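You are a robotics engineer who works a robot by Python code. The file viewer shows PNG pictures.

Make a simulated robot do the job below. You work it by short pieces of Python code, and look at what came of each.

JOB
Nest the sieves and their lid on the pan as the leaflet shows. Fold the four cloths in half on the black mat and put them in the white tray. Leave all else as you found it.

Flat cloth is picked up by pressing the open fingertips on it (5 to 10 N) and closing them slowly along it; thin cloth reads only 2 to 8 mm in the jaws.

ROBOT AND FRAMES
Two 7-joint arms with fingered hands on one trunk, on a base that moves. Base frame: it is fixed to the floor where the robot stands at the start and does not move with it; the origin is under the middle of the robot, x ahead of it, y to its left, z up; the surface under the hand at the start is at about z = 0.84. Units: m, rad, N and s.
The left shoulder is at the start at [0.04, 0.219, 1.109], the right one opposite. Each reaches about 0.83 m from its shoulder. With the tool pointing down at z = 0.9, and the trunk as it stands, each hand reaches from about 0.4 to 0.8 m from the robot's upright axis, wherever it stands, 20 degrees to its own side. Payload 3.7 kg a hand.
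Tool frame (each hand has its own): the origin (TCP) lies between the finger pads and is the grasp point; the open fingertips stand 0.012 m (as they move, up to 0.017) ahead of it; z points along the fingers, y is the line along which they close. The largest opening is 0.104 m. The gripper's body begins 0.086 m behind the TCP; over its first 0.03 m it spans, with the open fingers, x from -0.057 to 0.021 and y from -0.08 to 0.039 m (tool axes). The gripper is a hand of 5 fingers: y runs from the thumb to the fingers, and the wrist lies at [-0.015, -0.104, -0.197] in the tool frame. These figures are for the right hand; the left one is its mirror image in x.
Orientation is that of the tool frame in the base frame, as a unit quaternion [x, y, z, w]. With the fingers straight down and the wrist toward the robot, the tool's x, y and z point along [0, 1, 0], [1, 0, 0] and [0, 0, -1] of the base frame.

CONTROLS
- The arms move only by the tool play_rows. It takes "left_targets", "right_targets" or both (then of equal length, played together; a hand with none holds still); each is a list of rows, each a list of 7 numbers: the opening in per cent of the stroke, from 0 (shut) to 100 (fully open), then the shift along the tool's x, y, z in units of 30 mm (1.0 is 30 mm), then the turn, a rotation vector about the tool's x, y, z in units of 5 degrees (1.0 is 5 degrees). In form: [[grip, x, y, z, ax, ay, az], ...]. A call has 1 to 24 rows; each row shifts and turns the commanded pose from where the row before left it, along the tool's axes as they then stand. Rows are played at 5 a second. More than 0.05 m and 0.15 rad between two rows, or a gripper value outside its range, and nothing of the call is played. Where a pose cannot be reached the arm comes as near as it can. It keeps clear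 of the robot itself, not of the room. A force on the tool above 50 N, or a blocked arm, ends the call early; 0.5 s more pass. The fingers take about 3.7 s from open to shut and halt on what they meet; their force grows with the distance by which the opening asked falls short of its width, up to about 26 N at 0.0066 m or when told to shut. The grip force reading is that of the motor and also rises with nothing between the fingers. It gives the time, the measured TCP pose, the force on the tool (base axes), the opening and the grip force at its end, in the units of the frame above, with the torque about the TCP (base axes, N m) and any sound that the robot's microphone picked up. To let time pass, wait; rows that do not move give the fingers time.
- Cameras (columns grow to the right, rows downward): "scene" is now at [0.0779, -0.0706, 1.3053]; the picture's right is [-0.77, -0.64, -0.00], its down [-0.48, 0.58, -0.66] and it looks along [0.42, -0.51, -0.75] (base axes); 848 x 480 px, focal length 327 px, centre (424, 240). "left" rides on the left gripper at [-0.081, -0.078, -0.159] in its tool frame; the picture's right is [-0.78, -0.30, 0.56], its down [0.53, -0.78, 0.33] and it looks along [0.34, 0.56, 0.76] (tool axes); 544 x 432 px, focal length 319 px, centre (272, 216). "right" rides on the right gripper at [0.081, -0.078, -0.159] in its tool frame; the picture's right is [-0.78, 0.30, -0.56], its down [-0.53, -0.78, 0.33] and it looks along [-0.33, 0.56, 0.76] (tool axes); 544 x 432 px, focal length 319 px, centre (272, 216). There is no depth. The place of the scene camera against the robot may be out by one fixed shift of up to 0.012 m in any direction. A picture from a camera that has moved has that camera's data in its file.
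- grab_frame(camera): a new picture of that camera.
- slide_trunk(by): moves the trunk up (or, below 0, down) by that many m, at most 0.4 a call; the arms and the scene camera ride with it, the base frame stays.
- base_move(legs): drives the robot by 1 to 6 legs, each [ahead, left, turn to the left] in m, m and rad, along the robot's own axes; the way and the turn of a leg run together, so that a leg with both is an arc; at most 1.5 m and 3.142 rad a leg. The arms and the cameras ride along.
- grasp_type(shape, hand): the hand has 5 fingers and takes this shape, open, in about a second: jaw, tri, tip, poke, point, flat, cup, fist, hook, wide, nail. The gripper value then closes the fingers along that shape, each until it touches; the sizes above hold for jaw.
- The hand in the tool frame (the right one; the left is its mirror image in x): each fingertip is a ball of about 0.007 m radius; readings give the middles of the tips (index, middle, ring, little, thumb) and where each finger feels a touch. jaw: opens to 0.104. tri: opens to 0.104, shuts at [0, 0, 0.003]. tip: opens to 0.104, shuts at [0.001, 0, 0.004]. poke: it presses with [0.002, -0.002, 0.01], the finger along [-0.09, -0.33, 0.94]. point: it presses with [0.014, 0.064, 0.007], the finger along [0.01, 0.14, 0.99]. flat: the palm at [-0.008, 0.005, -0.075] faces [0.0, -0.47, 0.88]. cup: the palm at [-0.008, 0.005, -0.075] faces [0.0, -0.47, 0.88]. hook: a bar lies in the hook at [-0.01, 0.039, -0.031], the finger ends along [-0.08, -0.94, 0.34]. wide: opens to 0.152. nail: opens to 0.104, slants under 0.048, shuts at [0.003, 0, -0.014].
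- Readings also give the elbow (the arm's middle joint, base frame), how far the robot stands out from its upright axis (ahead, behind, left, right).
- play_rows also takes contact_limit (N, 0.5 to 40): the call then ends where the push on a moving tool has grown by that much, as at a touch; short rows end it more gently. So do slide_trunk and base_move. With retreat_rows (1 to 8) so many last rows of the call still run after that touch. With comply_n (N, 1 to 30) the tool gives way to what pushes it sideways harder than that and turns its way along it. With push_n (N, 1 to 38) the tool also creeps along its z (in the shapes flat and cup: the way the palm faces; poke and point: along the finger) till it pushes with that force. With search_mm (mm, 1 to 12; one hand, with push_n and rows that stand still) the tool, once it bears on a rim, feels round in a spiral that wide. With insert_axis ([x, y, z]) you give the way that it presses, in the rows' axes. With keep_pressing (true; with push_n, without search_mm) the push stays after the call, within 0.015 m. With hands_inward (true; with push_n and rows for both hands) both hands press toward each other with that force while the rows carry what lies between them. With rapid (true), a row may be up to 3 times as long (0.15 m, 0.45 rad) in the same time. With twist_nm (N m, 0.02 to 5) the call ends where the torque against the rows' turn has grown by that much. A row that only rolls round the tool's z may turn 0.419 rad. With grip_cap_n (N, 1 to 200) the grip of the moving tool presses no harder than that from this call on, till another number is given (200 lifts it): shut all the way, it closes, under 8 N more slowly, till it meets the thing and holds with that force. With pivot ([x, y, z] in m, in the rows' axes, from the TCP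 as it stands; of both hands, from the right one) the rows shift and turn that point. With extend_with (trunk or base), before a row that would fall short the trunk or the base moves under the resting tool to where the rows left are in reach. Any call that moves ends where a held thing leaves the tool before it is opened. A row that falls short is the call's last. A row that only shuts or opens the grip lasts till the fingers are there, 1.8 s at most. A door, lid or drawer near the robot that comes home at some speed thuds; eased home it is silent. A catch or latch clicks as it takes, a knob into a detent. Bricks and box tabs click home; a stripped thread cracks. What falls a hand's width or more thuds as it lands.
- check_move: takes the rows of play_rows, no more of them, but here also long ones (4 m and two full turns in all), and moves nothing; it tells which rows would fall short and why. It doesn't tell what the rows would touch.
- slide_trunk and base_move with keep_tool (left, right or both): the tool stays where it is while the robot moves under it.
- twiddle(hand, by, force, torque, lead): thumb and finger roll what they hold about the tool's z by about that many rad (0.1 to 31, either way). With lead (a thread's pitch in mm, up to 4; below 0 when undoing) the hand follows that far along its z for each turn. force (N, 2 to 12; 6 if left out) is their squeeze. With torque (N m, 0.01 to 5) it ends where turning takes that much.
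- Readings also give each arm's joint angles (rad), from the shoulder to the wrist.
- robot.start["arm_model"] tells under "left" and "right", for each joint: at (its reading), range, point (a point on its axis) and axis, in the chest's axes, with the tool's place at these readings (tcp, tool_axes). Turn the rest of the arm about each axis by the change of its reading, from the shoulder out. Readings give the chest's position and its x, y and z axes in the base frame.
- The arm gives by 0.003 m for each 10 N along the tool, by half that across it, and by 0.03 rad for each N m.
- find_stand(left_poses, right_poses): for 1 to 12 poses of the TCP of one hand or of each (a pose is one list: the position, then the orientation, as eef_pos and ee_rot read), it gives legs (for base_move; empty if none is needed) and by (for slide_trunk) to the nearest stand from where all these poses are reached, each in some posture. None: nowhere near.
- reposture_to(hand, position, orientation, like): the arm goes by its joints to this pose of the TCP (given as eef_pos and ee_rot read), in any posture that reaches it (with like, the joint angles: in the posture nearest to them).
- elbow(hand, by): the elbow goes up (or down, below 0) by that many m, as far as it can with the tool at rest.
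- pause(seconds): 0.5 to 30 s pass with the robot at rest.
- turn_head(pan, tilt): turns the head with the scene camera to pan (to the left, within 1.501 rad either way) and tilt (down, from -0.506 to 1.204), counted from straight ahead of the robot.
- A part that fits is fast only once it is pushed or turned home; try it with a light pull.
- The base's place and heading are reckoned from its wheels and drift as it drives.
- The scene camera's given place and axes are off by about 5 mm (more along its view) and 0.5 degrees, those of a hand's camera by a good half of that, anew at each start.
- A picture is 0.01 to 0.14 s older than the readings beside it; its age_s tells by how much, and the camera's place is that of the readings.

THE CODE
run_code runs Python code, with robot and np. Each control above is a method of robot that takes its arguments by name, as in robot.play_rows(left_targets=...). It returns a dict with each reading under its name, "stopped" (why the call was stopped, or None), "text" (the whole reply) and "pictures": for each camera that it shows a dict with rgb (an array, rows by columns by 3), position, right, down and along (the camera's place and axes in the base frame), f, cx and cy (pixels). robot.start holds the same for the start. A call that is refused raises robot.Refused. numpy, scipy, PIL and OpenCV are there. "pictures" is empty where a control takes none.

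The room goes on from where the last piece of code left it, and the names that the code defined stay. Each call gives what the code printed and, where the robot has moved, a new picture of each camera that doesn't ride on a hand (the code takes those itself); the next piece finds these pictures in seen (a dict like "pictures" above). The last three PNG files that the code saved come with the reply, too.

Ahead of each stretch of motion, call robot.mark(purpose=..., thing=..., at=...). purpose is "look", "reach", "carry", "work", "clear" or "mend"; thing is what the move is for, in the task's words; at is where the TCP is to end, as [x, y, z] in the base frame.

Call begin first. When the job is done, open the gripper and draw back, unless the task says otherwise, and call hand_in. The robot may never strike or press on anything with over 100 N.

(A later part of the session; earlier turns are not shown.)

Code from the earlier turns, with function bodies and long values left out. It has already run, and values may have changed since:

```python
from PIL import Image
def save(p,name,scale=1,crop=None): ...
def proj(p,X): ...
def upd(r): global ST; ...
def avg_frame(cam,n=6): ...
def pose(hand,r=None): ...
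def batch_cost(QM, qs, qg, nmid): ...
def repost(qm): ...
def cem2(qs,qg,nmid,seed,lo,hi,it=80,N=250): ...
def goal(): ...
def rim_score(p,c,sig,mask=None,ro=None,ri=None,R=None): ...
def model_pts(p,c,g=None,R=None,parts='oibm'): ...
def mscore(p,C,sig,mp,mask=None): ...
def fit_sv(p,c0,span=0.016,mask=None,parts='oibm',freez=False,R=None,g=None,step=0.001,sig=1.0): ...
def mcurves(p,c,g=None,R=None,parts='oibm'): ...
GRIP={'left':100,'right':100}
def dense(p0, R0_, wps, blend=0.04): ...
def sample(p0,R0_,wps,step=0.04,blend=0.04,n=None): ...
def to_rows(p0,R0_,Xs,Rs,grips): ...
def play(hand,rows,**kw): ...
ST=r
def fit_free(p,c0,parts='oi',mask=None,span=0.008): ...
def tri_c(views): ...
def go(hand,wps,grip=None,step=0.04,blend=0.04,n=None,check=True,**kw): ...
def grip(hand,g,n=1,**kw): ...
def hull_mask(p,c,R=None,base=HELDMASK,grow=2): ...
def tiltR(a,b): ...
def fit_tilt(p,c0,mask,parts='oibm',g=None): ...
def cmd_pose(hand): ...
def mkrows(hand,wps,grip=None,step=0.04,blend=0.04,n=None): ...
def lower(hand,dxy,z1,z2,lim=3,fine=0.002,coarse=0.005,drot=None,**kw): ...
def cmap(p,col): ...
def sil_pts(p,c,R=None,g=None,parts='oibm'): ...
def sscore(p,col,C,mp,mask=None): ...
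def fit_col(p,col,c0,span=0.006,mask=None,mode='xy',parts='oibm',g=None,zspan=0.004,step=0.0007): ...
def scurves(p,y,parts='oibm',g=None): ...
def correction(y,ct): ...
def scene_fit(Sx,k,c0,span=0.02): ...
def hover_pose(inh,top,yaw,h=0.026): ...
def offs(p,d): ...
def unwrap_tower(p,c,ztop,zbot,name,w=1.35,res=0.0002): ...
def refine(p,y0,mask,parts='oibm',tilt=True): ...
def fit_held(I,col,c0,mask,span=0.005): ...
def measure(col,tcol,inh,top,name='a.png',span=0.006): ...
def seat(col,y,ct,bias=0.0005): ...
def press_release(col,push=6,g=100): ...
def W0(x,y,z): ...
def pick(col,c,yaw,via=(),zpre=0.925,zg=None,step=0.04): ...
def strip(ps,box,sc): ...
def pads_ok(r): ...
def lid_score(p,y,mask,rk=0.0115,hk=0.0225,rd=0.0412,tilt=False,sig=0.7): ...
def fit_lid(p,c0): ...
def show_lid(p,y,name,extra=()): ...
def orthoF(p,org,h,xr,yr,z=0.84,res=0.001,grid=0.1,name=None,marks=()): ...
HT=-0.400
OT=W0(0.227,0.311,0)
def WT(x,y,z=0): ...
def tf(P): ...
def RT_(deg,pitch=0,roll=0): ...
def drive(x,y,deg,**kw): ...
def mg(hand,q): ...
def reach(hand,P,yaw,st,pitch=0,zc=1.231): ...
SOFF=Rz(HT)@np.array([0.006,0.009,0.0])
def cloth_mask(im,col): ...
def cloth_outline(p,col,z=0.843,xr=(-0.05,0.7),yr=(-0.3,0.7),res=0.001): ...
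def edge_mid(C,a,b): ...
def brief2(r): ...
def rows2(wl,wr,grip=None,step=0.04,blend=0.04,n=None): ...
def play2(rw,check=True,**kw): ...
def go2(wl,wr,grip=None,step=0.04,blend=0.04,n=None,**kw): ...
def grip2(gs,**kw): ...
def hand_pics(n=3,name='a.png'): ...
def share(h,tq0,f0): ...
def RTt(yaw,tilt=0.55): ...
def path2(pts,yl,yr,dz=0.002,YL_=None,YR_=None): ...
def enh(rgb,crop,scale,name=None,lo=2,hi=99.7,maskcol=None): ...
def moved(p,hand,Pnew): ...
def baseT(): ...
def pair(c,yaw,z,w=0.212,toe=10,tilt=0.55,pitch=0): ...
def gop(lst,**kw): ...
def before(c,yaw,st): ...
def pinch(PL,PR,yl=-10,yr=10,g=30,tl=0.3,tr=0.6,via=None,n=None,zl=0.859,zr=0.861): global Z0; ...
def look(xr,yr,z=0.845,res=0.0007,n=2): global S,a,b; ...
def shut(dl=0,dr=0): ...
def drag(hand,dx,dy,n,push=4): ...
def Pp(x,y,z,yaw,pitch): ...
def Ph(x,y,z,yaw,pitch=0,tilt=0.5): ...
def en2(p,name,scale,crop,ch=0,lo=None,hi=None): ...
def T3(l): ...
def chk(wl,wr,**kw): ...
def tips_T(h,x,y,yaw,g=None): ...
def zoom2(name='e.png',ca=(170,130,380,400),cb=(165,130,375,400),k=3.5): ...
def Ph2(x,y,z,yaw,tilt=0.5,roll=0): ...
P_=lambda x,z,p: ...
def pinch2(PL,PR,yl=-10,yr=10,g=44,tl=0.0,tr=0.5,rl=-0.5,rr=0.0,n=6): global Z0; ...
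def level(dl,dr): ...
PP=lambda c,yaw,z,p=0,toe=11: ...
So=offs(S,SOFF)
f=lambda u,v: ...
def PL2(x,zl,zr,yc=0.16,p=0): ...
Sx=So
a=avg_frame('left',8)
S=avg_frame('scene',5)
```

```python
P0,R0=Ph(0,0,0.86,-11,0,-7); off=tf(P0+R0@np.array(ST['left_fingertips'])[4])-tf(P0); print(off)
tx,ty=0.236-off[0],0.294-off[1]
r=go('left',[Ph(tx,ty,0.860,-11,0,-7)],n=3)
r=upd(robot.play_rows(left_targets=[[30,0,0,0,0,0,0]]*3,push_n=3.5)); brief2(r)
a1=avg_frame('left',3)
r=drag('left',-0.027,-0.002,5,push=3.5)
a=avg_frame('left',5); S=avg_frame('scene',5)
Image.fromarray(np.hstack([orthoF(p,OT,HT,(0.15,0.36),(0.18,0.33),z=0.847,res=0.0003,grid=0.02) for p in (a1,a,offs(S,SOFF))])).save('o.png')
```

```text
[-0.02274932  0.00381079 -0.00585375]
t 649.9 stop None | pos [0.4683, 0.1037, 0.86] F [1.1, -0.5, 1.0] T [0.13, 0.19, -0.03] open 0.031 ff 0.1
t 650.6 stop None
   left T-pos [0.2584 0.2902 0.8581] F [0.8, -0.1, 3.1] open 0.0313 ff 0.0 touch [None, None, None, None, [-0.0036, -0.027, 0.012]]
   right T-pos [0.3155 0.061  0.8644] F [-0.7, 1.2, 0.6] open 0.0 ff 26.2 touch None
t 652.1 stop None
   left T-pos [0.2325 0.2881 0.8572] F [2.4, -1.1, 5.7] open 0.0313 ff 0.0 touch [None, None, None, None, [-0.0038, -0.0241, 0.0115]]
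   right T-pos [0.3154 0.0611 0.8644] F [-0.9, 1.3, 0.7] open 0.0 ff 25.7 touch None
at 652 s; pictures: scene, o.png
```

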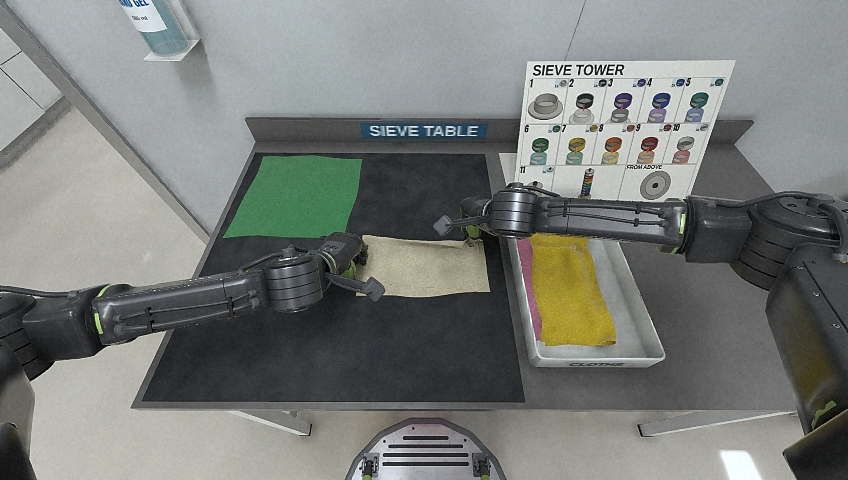

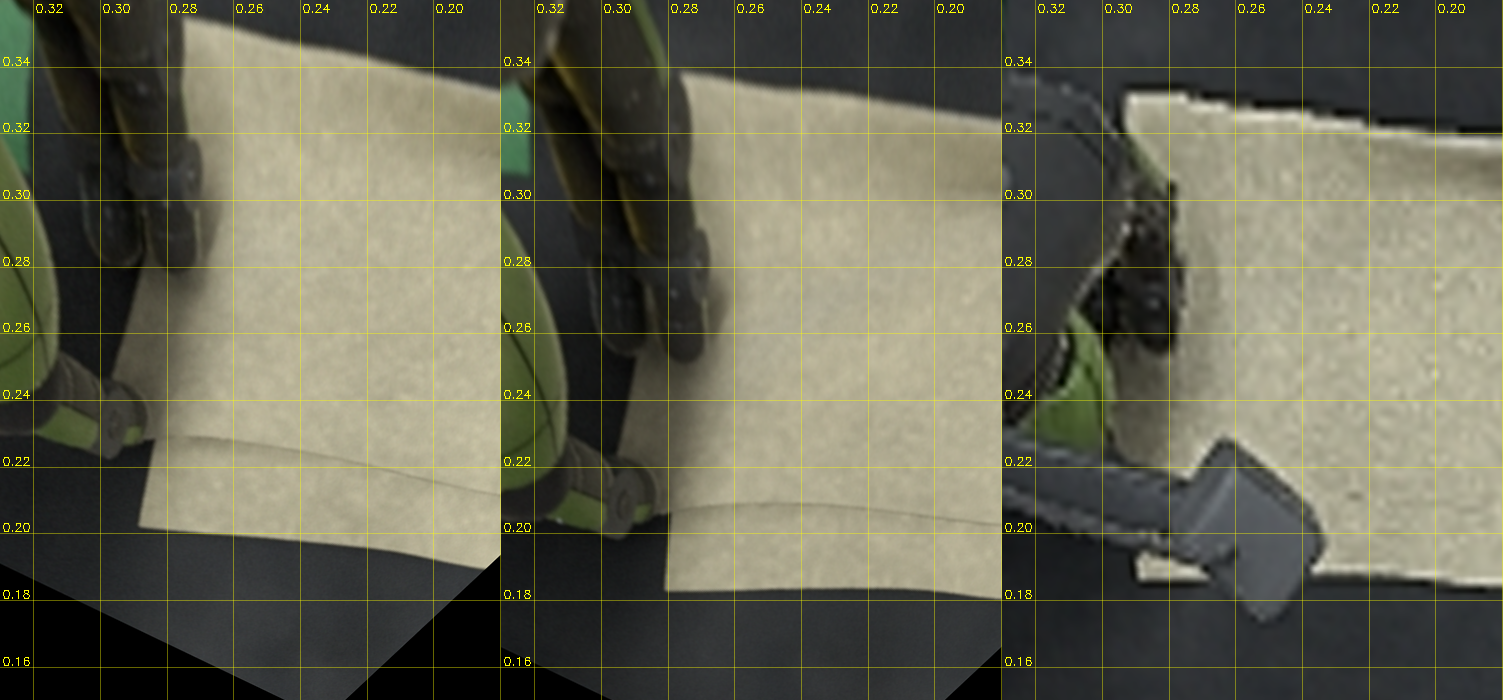

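```python
def Pw(x,y,z,yaw,tilt=0.0,roll=0.0): return Ph2(x,y,z,yaw,tilt,roll)
g=18
ft=np.array([[-0.0086,0.0168,0.004],[0.0086,0.0168,0.004],[0,-0.017,0.003]])
P0,R0=Pw(0,0,0.86,22,-0.8,-5); offs_=np.array([tf(P0+R0@f)-tf(P0) for f in ft]); print(offs_.round(4))
tx,ty=0.188-offs_[2,0],0.274-offs_[2,1]; print(tx,ty,'middle at',tx+offs_[1,0],ty+offs_[1,1])
r=go('left',[Ph(0.230,0.288,0.872,-8,0,-6),Pw(tx,ty,0.872,22,-0.8,-5),Pw(tx,ty,0.862,22,-0.8,-5)],grip=lambda f:30 if f<0.2 else g,n=8,blend=0.004)
a=avg_frame('left',6); save(a,'a.png',5,(200,170,420,380))
fts=[tf(pose('left')[0]+pose('left')[1]@f) for f in np.array(ST['left_fingertips'])[[0,1,4]]]; print(np.round(fts,4))
Image.fromarray(orthoF(a,OT,HT,(0.16,0.26),(0.23,0.33),z=0.847,res=0.00015,grid=0.01,marks=[f[:2] for f in fts])).save('o.png')
```

```text
[[ 0.019  -0.002  -0.003 ]
 [ 0.0126  0.0139 -0.0045]
 [-0.0156 -0.0066 -0.0032]]
0.2036239530113181 0.28059448825752037 middle at 0.2161816505539829 0.2945322285088769
t 654.1 stop None | pos [0.4137, 0.1163, 0.8624] F [0.9, 0.0, 0.9] T [0.04, 0.18, -0.02] open 0.0162 ff 0.0
[[0.2224 0.2779 0.8596]
 [0.2157 0.2948 0.8576]
 [0.1873 0.2743 0.859 ]]
at 654 s; pictures: scene, a.png, o.png
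```

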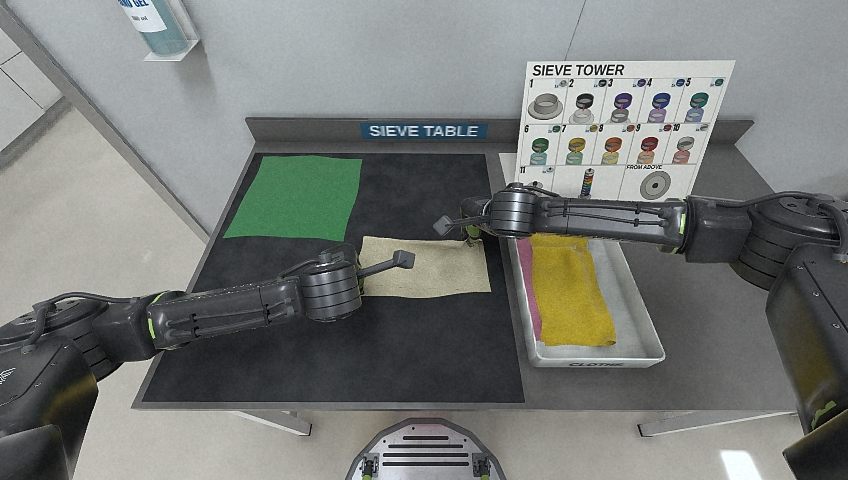

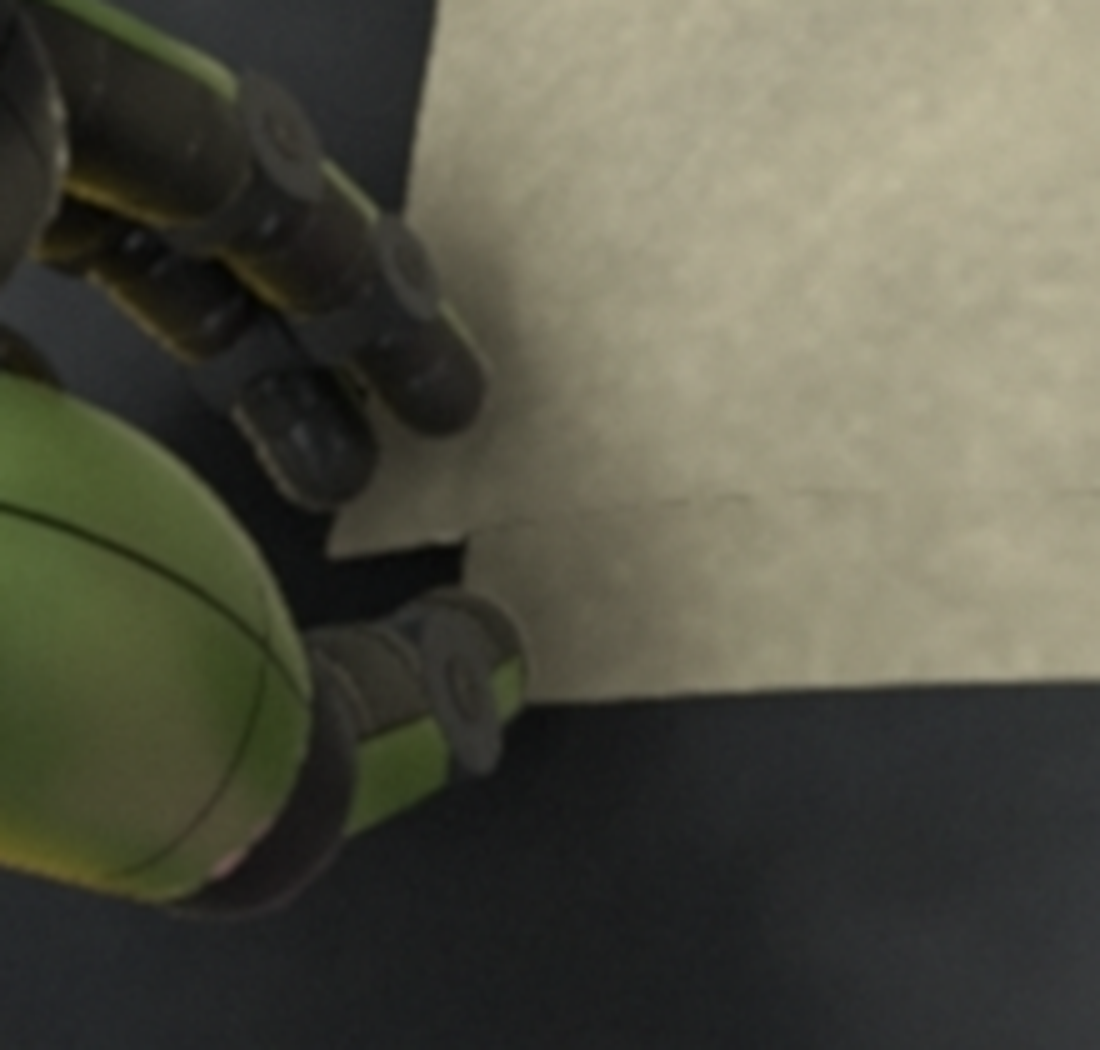

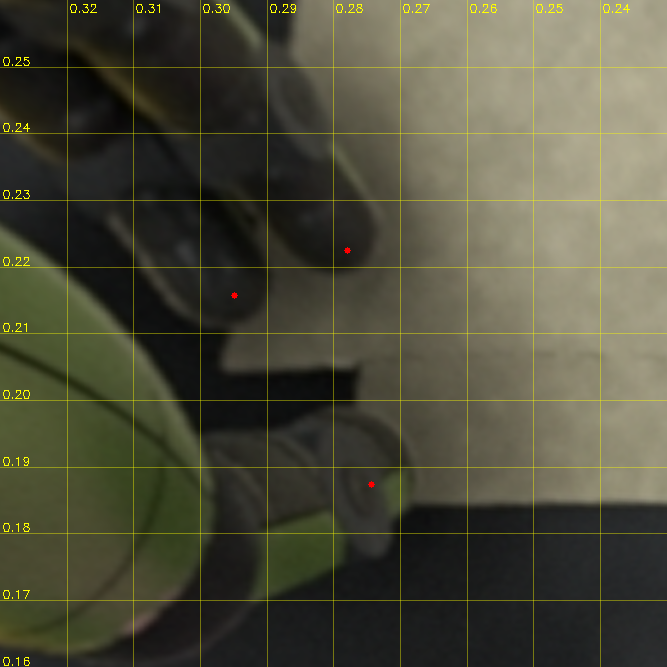

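```python
r=go('left',[Pw(tx-0.001,ty-0.003,0.8585,22,-1.2,-5)],n=1)
Z0={'left':(np.array(ST['left_wrist_torque']),np.array(ST['left_contact_force']))}
r=upd(robot.play_rows(left_targets=[[g,0,0,0,0,0,0]]*3,push_n=5)); brief2(r); print(share('left',*Z0['left']))
a1=avg_frame('left',3); save(a1,'a.png',5,(200,170,420,380))
```

```text
t 654.8 stop None | pos [0.4119, 0.1141, 0.8585] F [0.8, 0.1, 0.7] T [0.04, 0.16, -0.03] open 0.0171 ff 0.1
t 655.7 stop None
   left T-pos [0.2022 0.2771 0.8555] F [1.1, 0.4, 1.7] open 0.0171 ff 0.1 touch None
   right T-pos [0.3154 0.0613 0.8652] F [-0.8, 1.5, 0.7] open 0.0 ff 25.8 touch None
(np.float64(1.0), array([-0.0225, -0.013 ]))
at 656 s; pictures: scene, a.png
```

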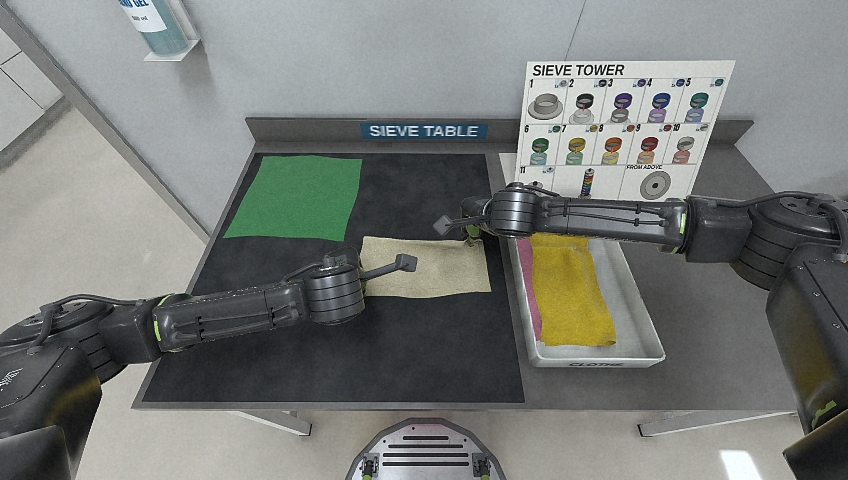

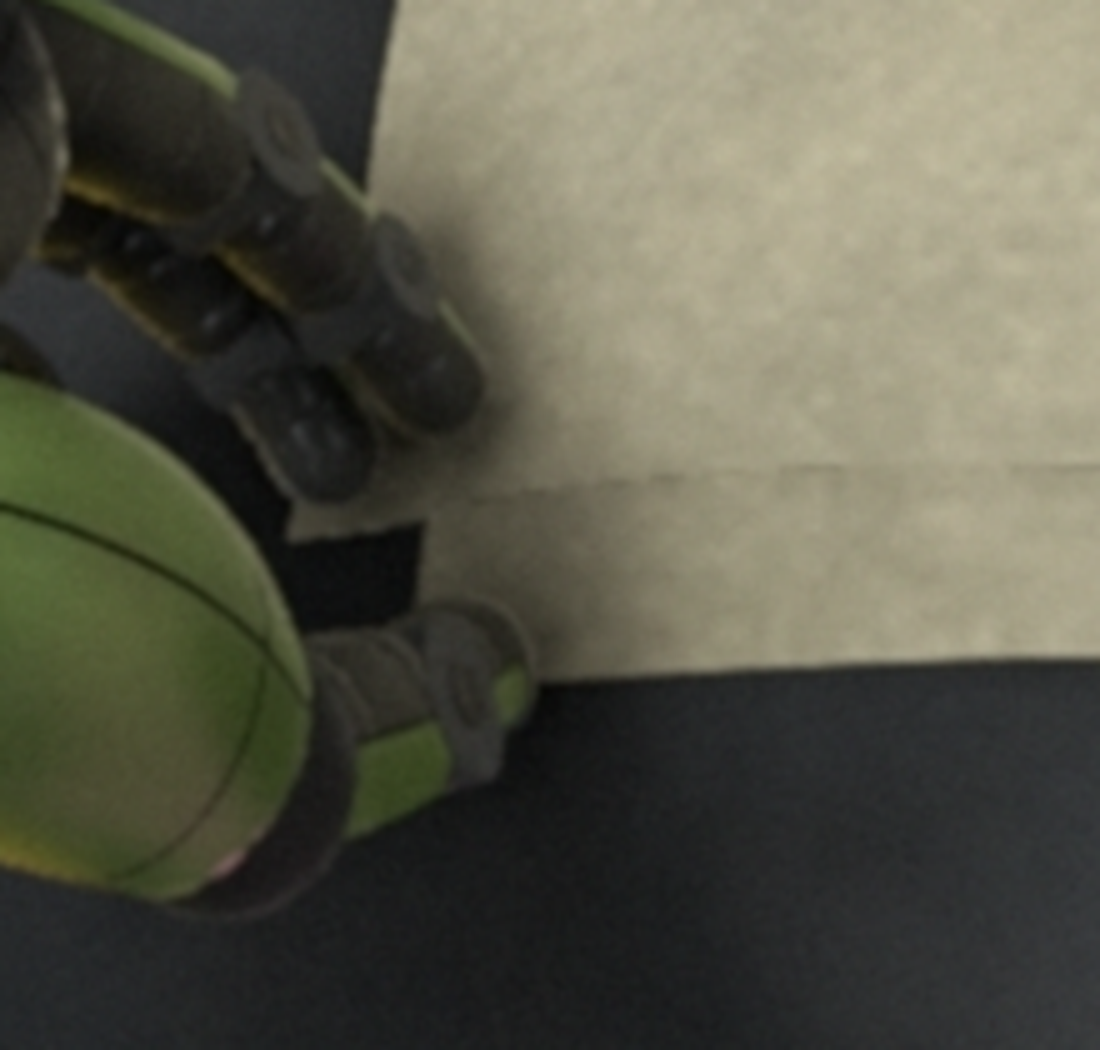

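```python
r=go('left',[Pw(tx+0.002,ty-0.003,0.857,22,-1.2,-5)],n=1)
r=upd(robot.play_rows(left_targets=[[g,0,0,0,0,0,0]]*5,push_n=6)); brief2(r); print(share('left',*Z0['left']))
a1=avg_frame('left',3); save(a1,'a.png',5,(200,170,420,380))
```

```text
t 656.3 stop None | pos [0.4144, 0.1125, 0.8568] F [0.9, 0.0, 0.8] T [0.04, 0.17, -0.02] open 0.0171 ff 0.1
t 657.8 stop None
   left T-pos [0.206  0.2775 0.8554] F [1.0, 0.5, 6.3] open 0.0183 ff 0.0 touch [None, None, None, None, [-0.0011, -0.0197, 0.0125]]
   right T-pos [0.3153 0.0612 0.8652] F [-0.9, 1.2, 0.8] open 0.0 ff 26.2 touch None
(np.float64(5.6), array([-0.0015,  0.0012]))
at 658 s; pictures: scene, a.png
```

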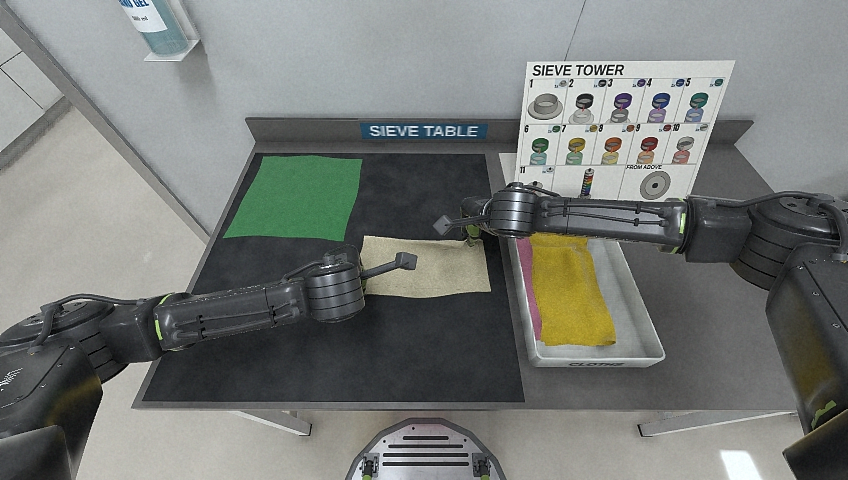

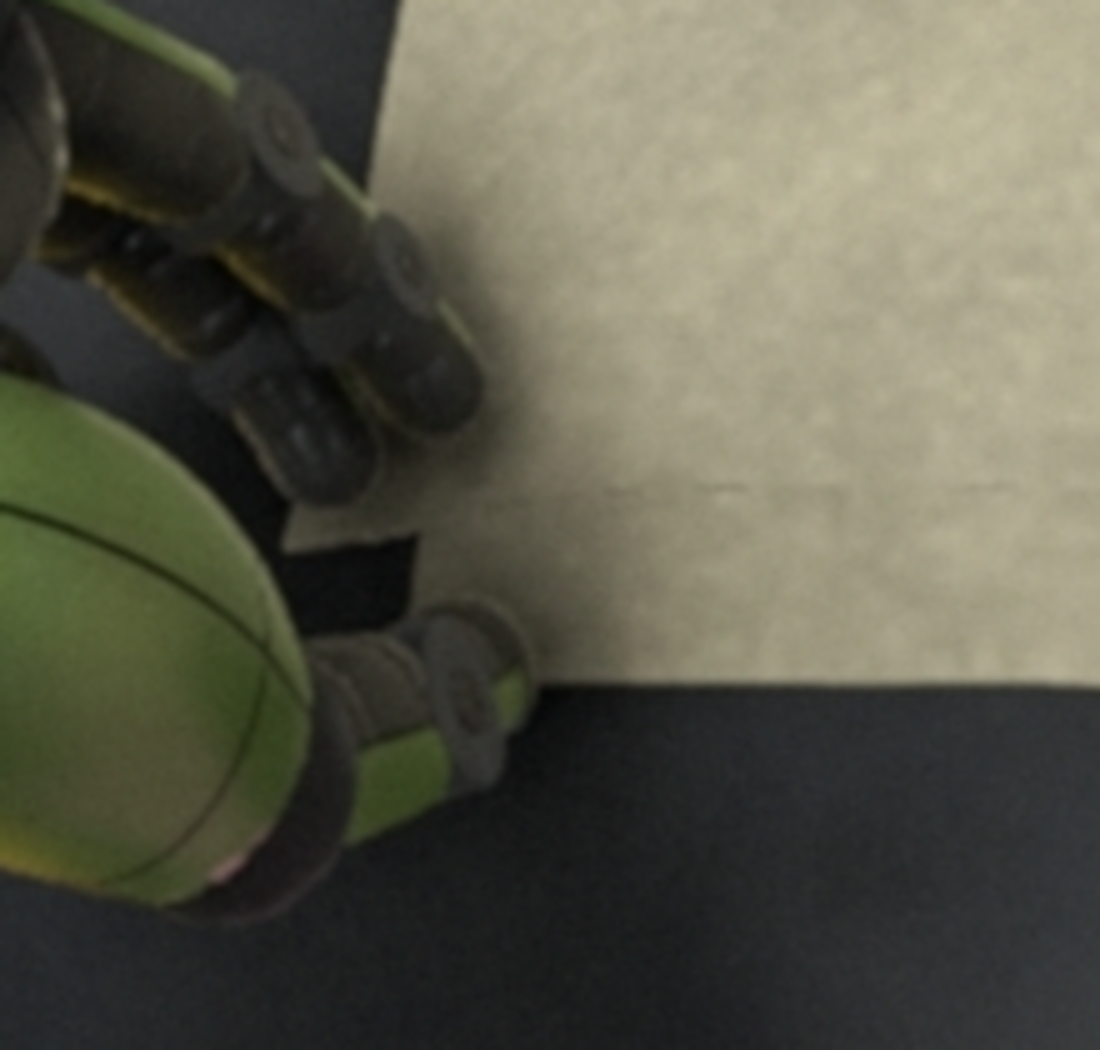

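```python
r=upd(robot.play_rows(left_targets=[[0,0,-0.004/0.03,0,0,0,0]]*3,push_n=6)); GRIP['left']=0; brief2(r); print(np.round(ST['left_fingertips'],4)[[0,1,4]])
a1=avg_frame('left',4); save(a1,'a.png',5,(200,170,420,380))
```

```text
t 658.9 stop None
   left T-pos [0.1955 0.2721 0.8555] F [1.3, -0.2, 6.3] open 0.0 ff 0.7 touch None
   right T-pos [0.3153 0.0612 0.8653] F [-0.8, 1.3, 0.8] open 0.0 ff 26.5 touch None
[[-0.0089  0.0019  0.0039]
 [ 0.0084  0.0028  0.003 ]
 [-0.0001 -0.0051  0.0038]]
at 660 s; pictures: scene, a.png
```

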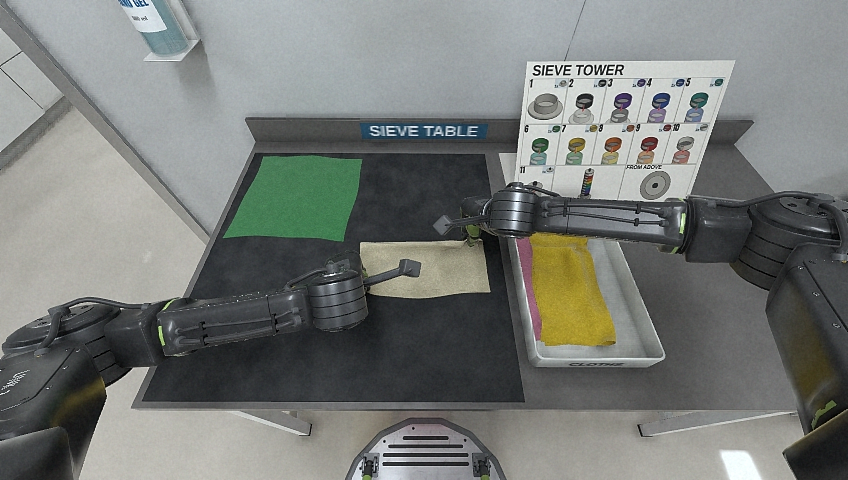

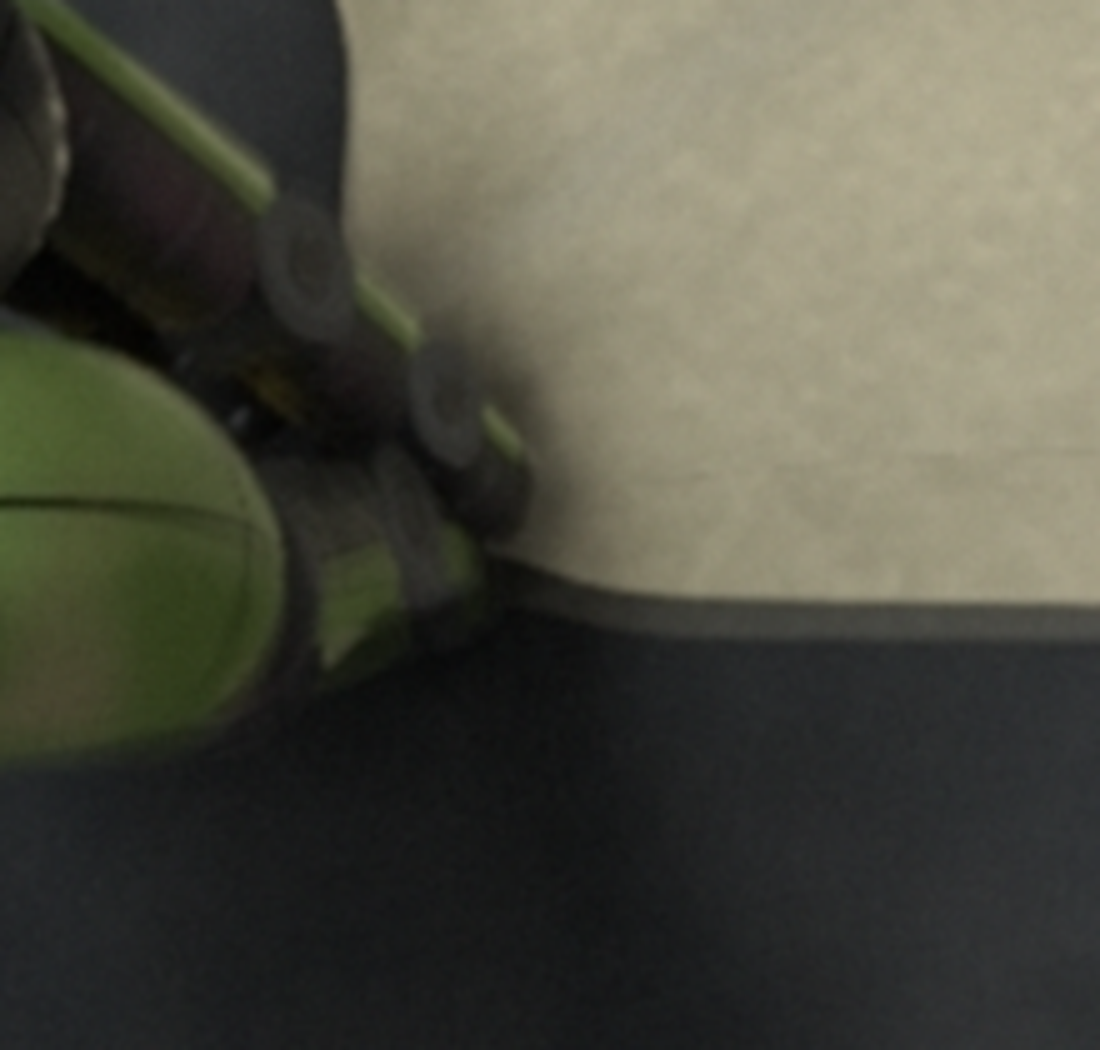

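```python
p=tf(pose('left')[0])
r=go('left',[Pw(p[0],p[1],0.863,22,-1.2,-5)],n=1)
r=upd(robot.play_rows(left_targets=[[22,0,0,0,0,0,0]])); GRIP['left']=22
r=go('left',[Pw(0.205,0.274,0.90,15,0,-3),Pw(0.285,0.262,0.915,-11,0.5,-0.3)],grip=30,n=7,blend=0.02)
look((0.14,0.38),(0.0,0.33),z=0.848,res=0.00055,n=4); save(S,'s.png',6,(330,200,520,345))
```

```text
t 661.3 stop None | pos [0.4036, 0.1113, 0.8596] F [0.6, 0.4, 0.5] T [-0.01, 0.12, -0.05] open 0.0 ff 3.0
t 664.6 stop None | pos [0.4823, 0.0671, 0.9147] F [0.6, 0.1, 0.8] T [0.05, 0.12, -0.03] open 0.0281 ff 0.0
at 665 s; pictures: scene, a.png, o.png, s.png
```

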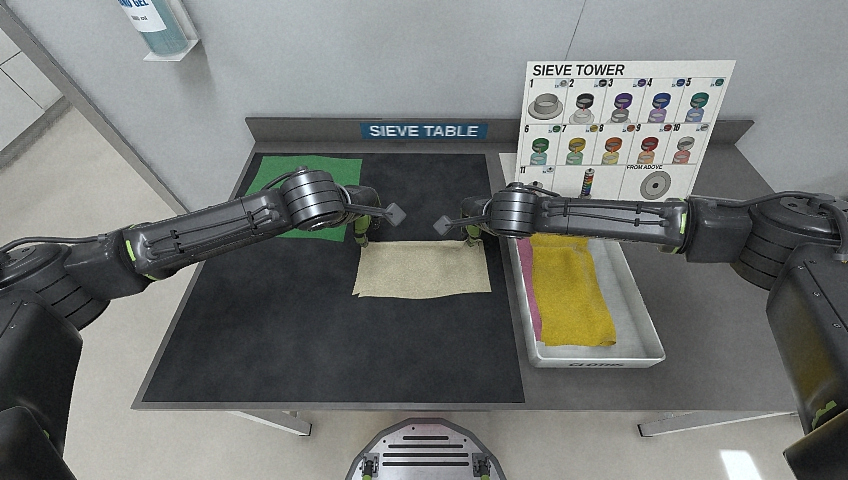

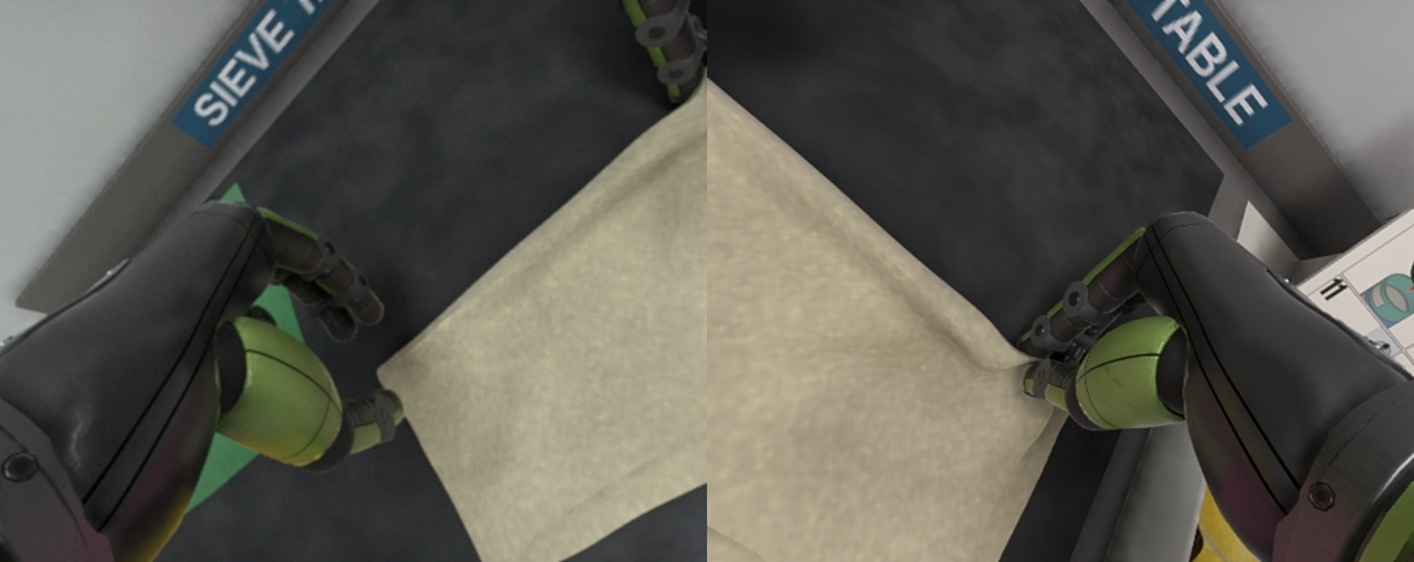

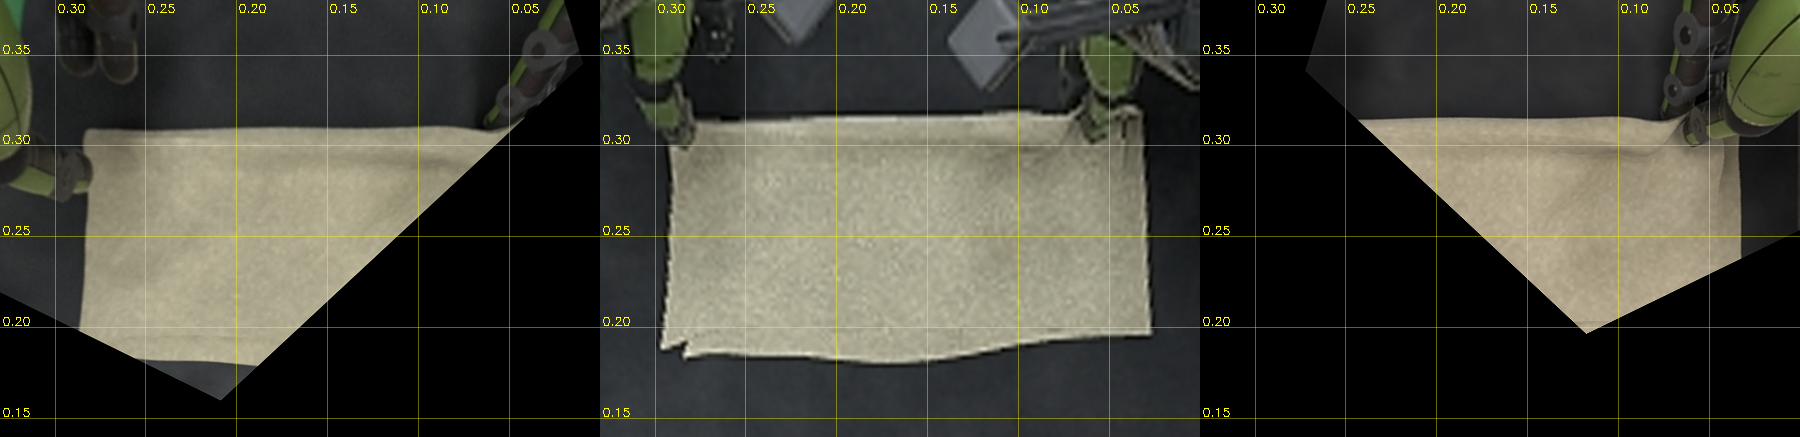

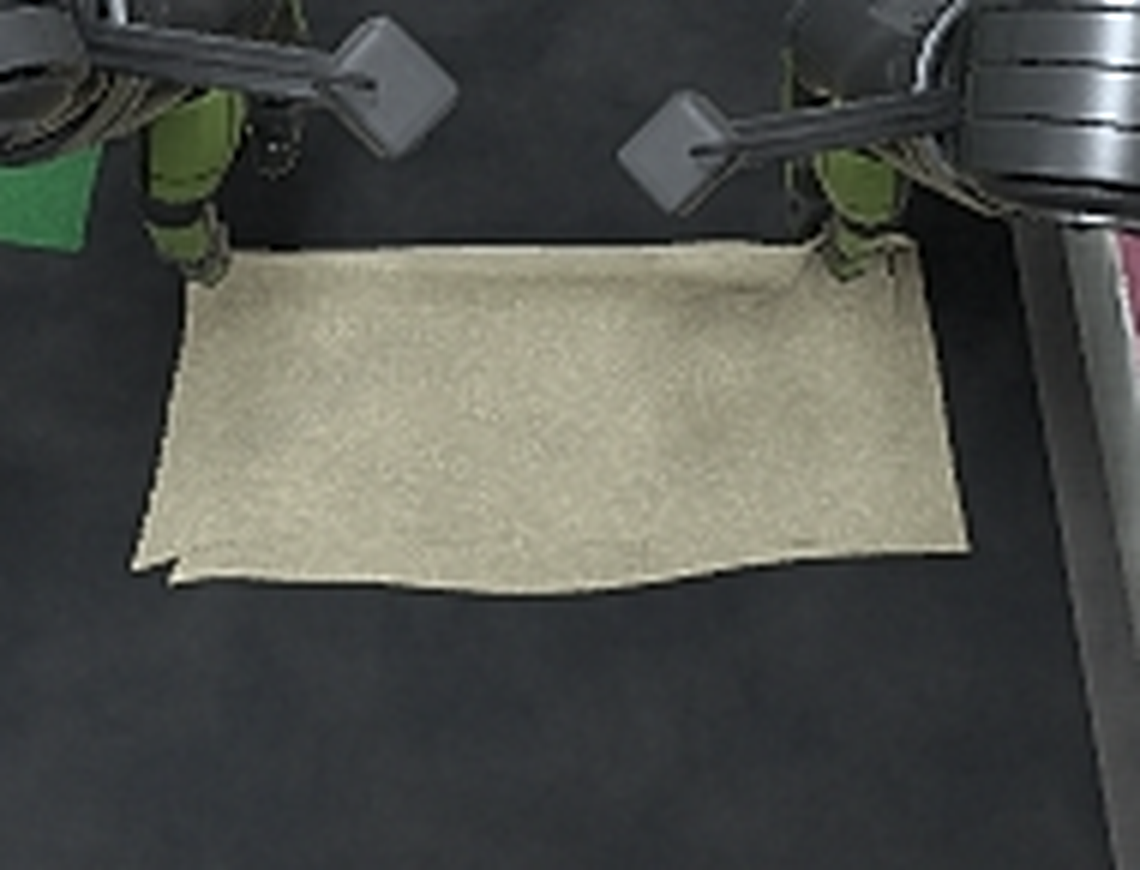

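```python
robot.mark(purpose='mend',thing='pink cloth',at=list(map(float,WT(0.298,-0.06,0.86))))
r=upd(robot.play_rows(right_targets=[[25,0,0,0,0,0,0]])); GRIP['right']=25
r=go('right',[Ph(0.318,0.061,0.92,11,0,0.3),Ph(0.305,0.0,0.955,5,0,0),Ph(0.295,-0.085,0.94,0,0,0)],n=8,blend=0.03)
r=upd(robot.grasp_type(shape='point',hand='right')); print(r['right_shape'],r['right_opening'],np.round(r['right_fingertips'],4))
b=avg_frame('right',8); S=avg_frame('scene',4); save(b,'a.png',2.5)
Image.fromarray(np.hstack([orthoF(p,OT,HT,(0.28,0.42),(-0.16,0.0),z=0.849,res=0.0002,grid=0.01) for p in (b,offs(S,SOFF))])).save('o.png')
```

```text
t 668.1 stop None | pos [0.3564, -0.2561, 0.9399] F [-0.9, 1.4, 0.4] T [-0.2, -0.07, -0.08] open 0.0278 ff 0.1
point 0.0 [[ 0.0141  0.066  -0.0004]
 [-0.0091 -0.0073 -0.055 ]
 [-0.0242 -0.011  -0.0564]
 [-0.0376 -0.0113 -0.0619]
 [ 0.0186  0.0322 -0.0254]]
at 670 s; pictures: scene, a.png, o.png
```

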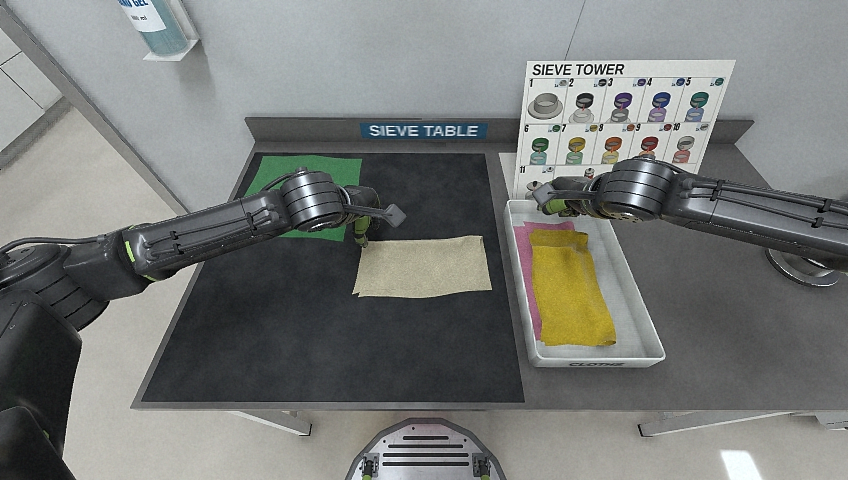

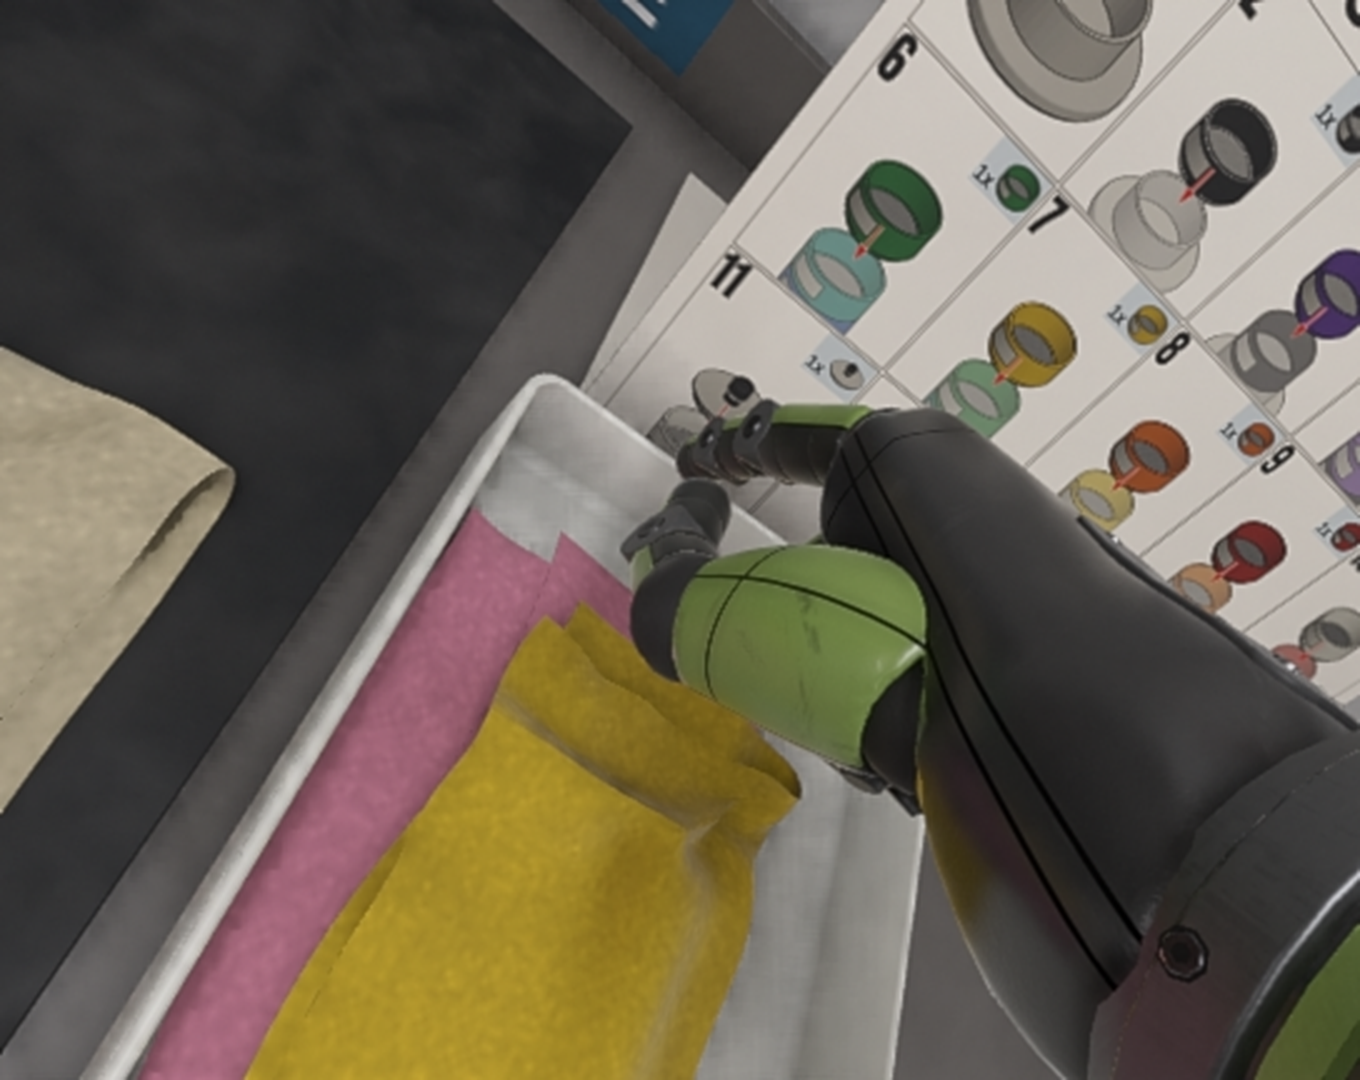

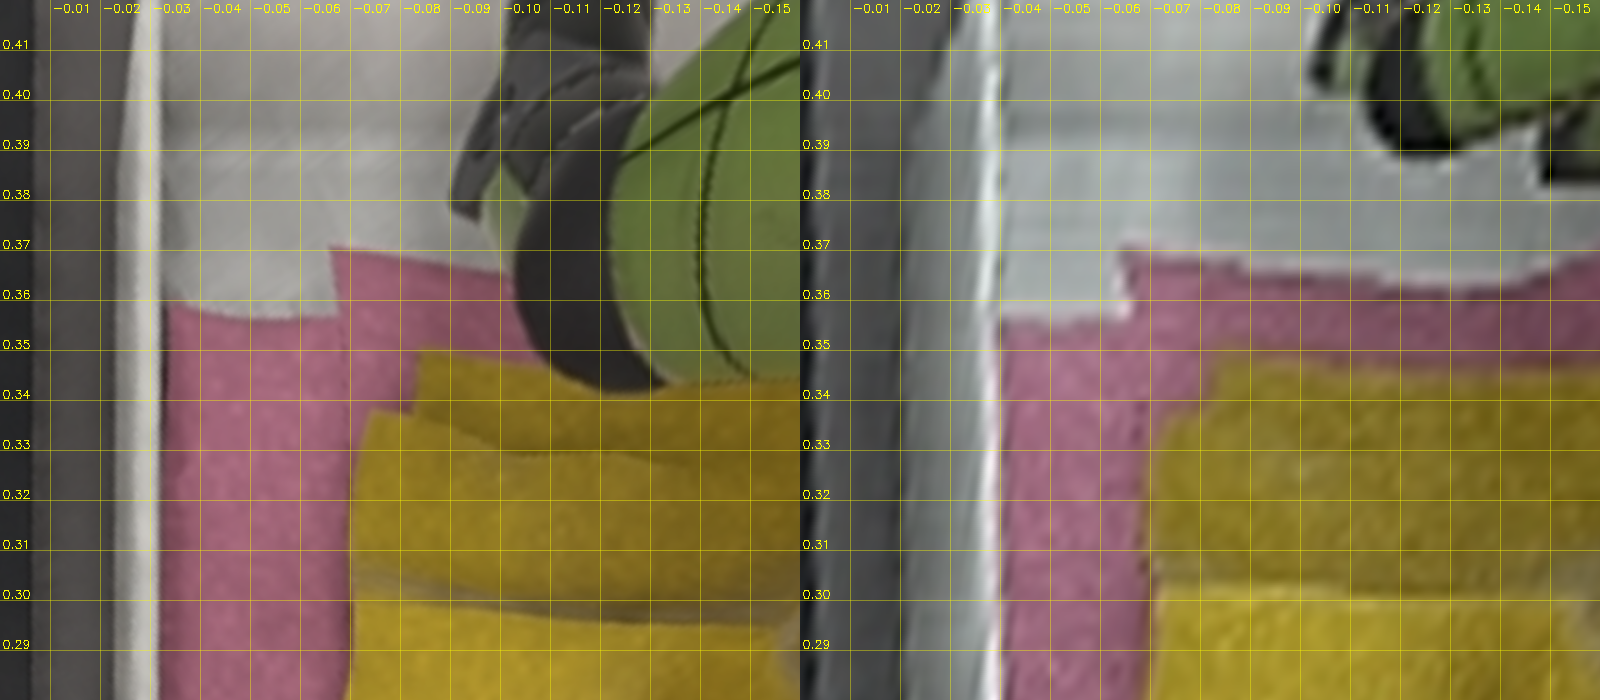

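```python
GRIP['right']=0
pR,RR=pose('right'); tip=np.array(ST['right_fingertips'])[0]; print('proj',proj(b,pR+RR@tip))
def Pi(x,y,z,yaw=0,pitch=0):
    P,R=Ph(x,y,z,yaw,pitch,0); return P-R@tip,R
r=go('right',[Pi(0.362,-0.073,0.895),Pi(0.362,-0.073,0.864)],n=5,contact_limit=3)
b=avg_frame('right',8); save(b,'a.png',6,(190,130,350,270)); pR,RR=pose('right'); tp=tf(pR+RR@tip); print(tp, proj(b,pR+RR@tip))
Image.fromarray(orthoF(b,OT,HT,(0.32,0.41),(-0.12,-0.01),z=0.849,res=0.00012,grid=0.01,marks=[tp[:2]])).save('o.png')
```

```text
proj [282.59775872 182.39240277]
t 673.3 stop None | pos [0.3561, -0.2584, 0.8635] F [-0.5, 1.3, 0.6] T [-0.18, 0.0, -0.09] open 0.0 ff 0.1
[ 0.36210007 -0.07320649  0.86399803] [282.77051582 182.31868153]
at 673 s; pictures: scene, a.png, o.png
```

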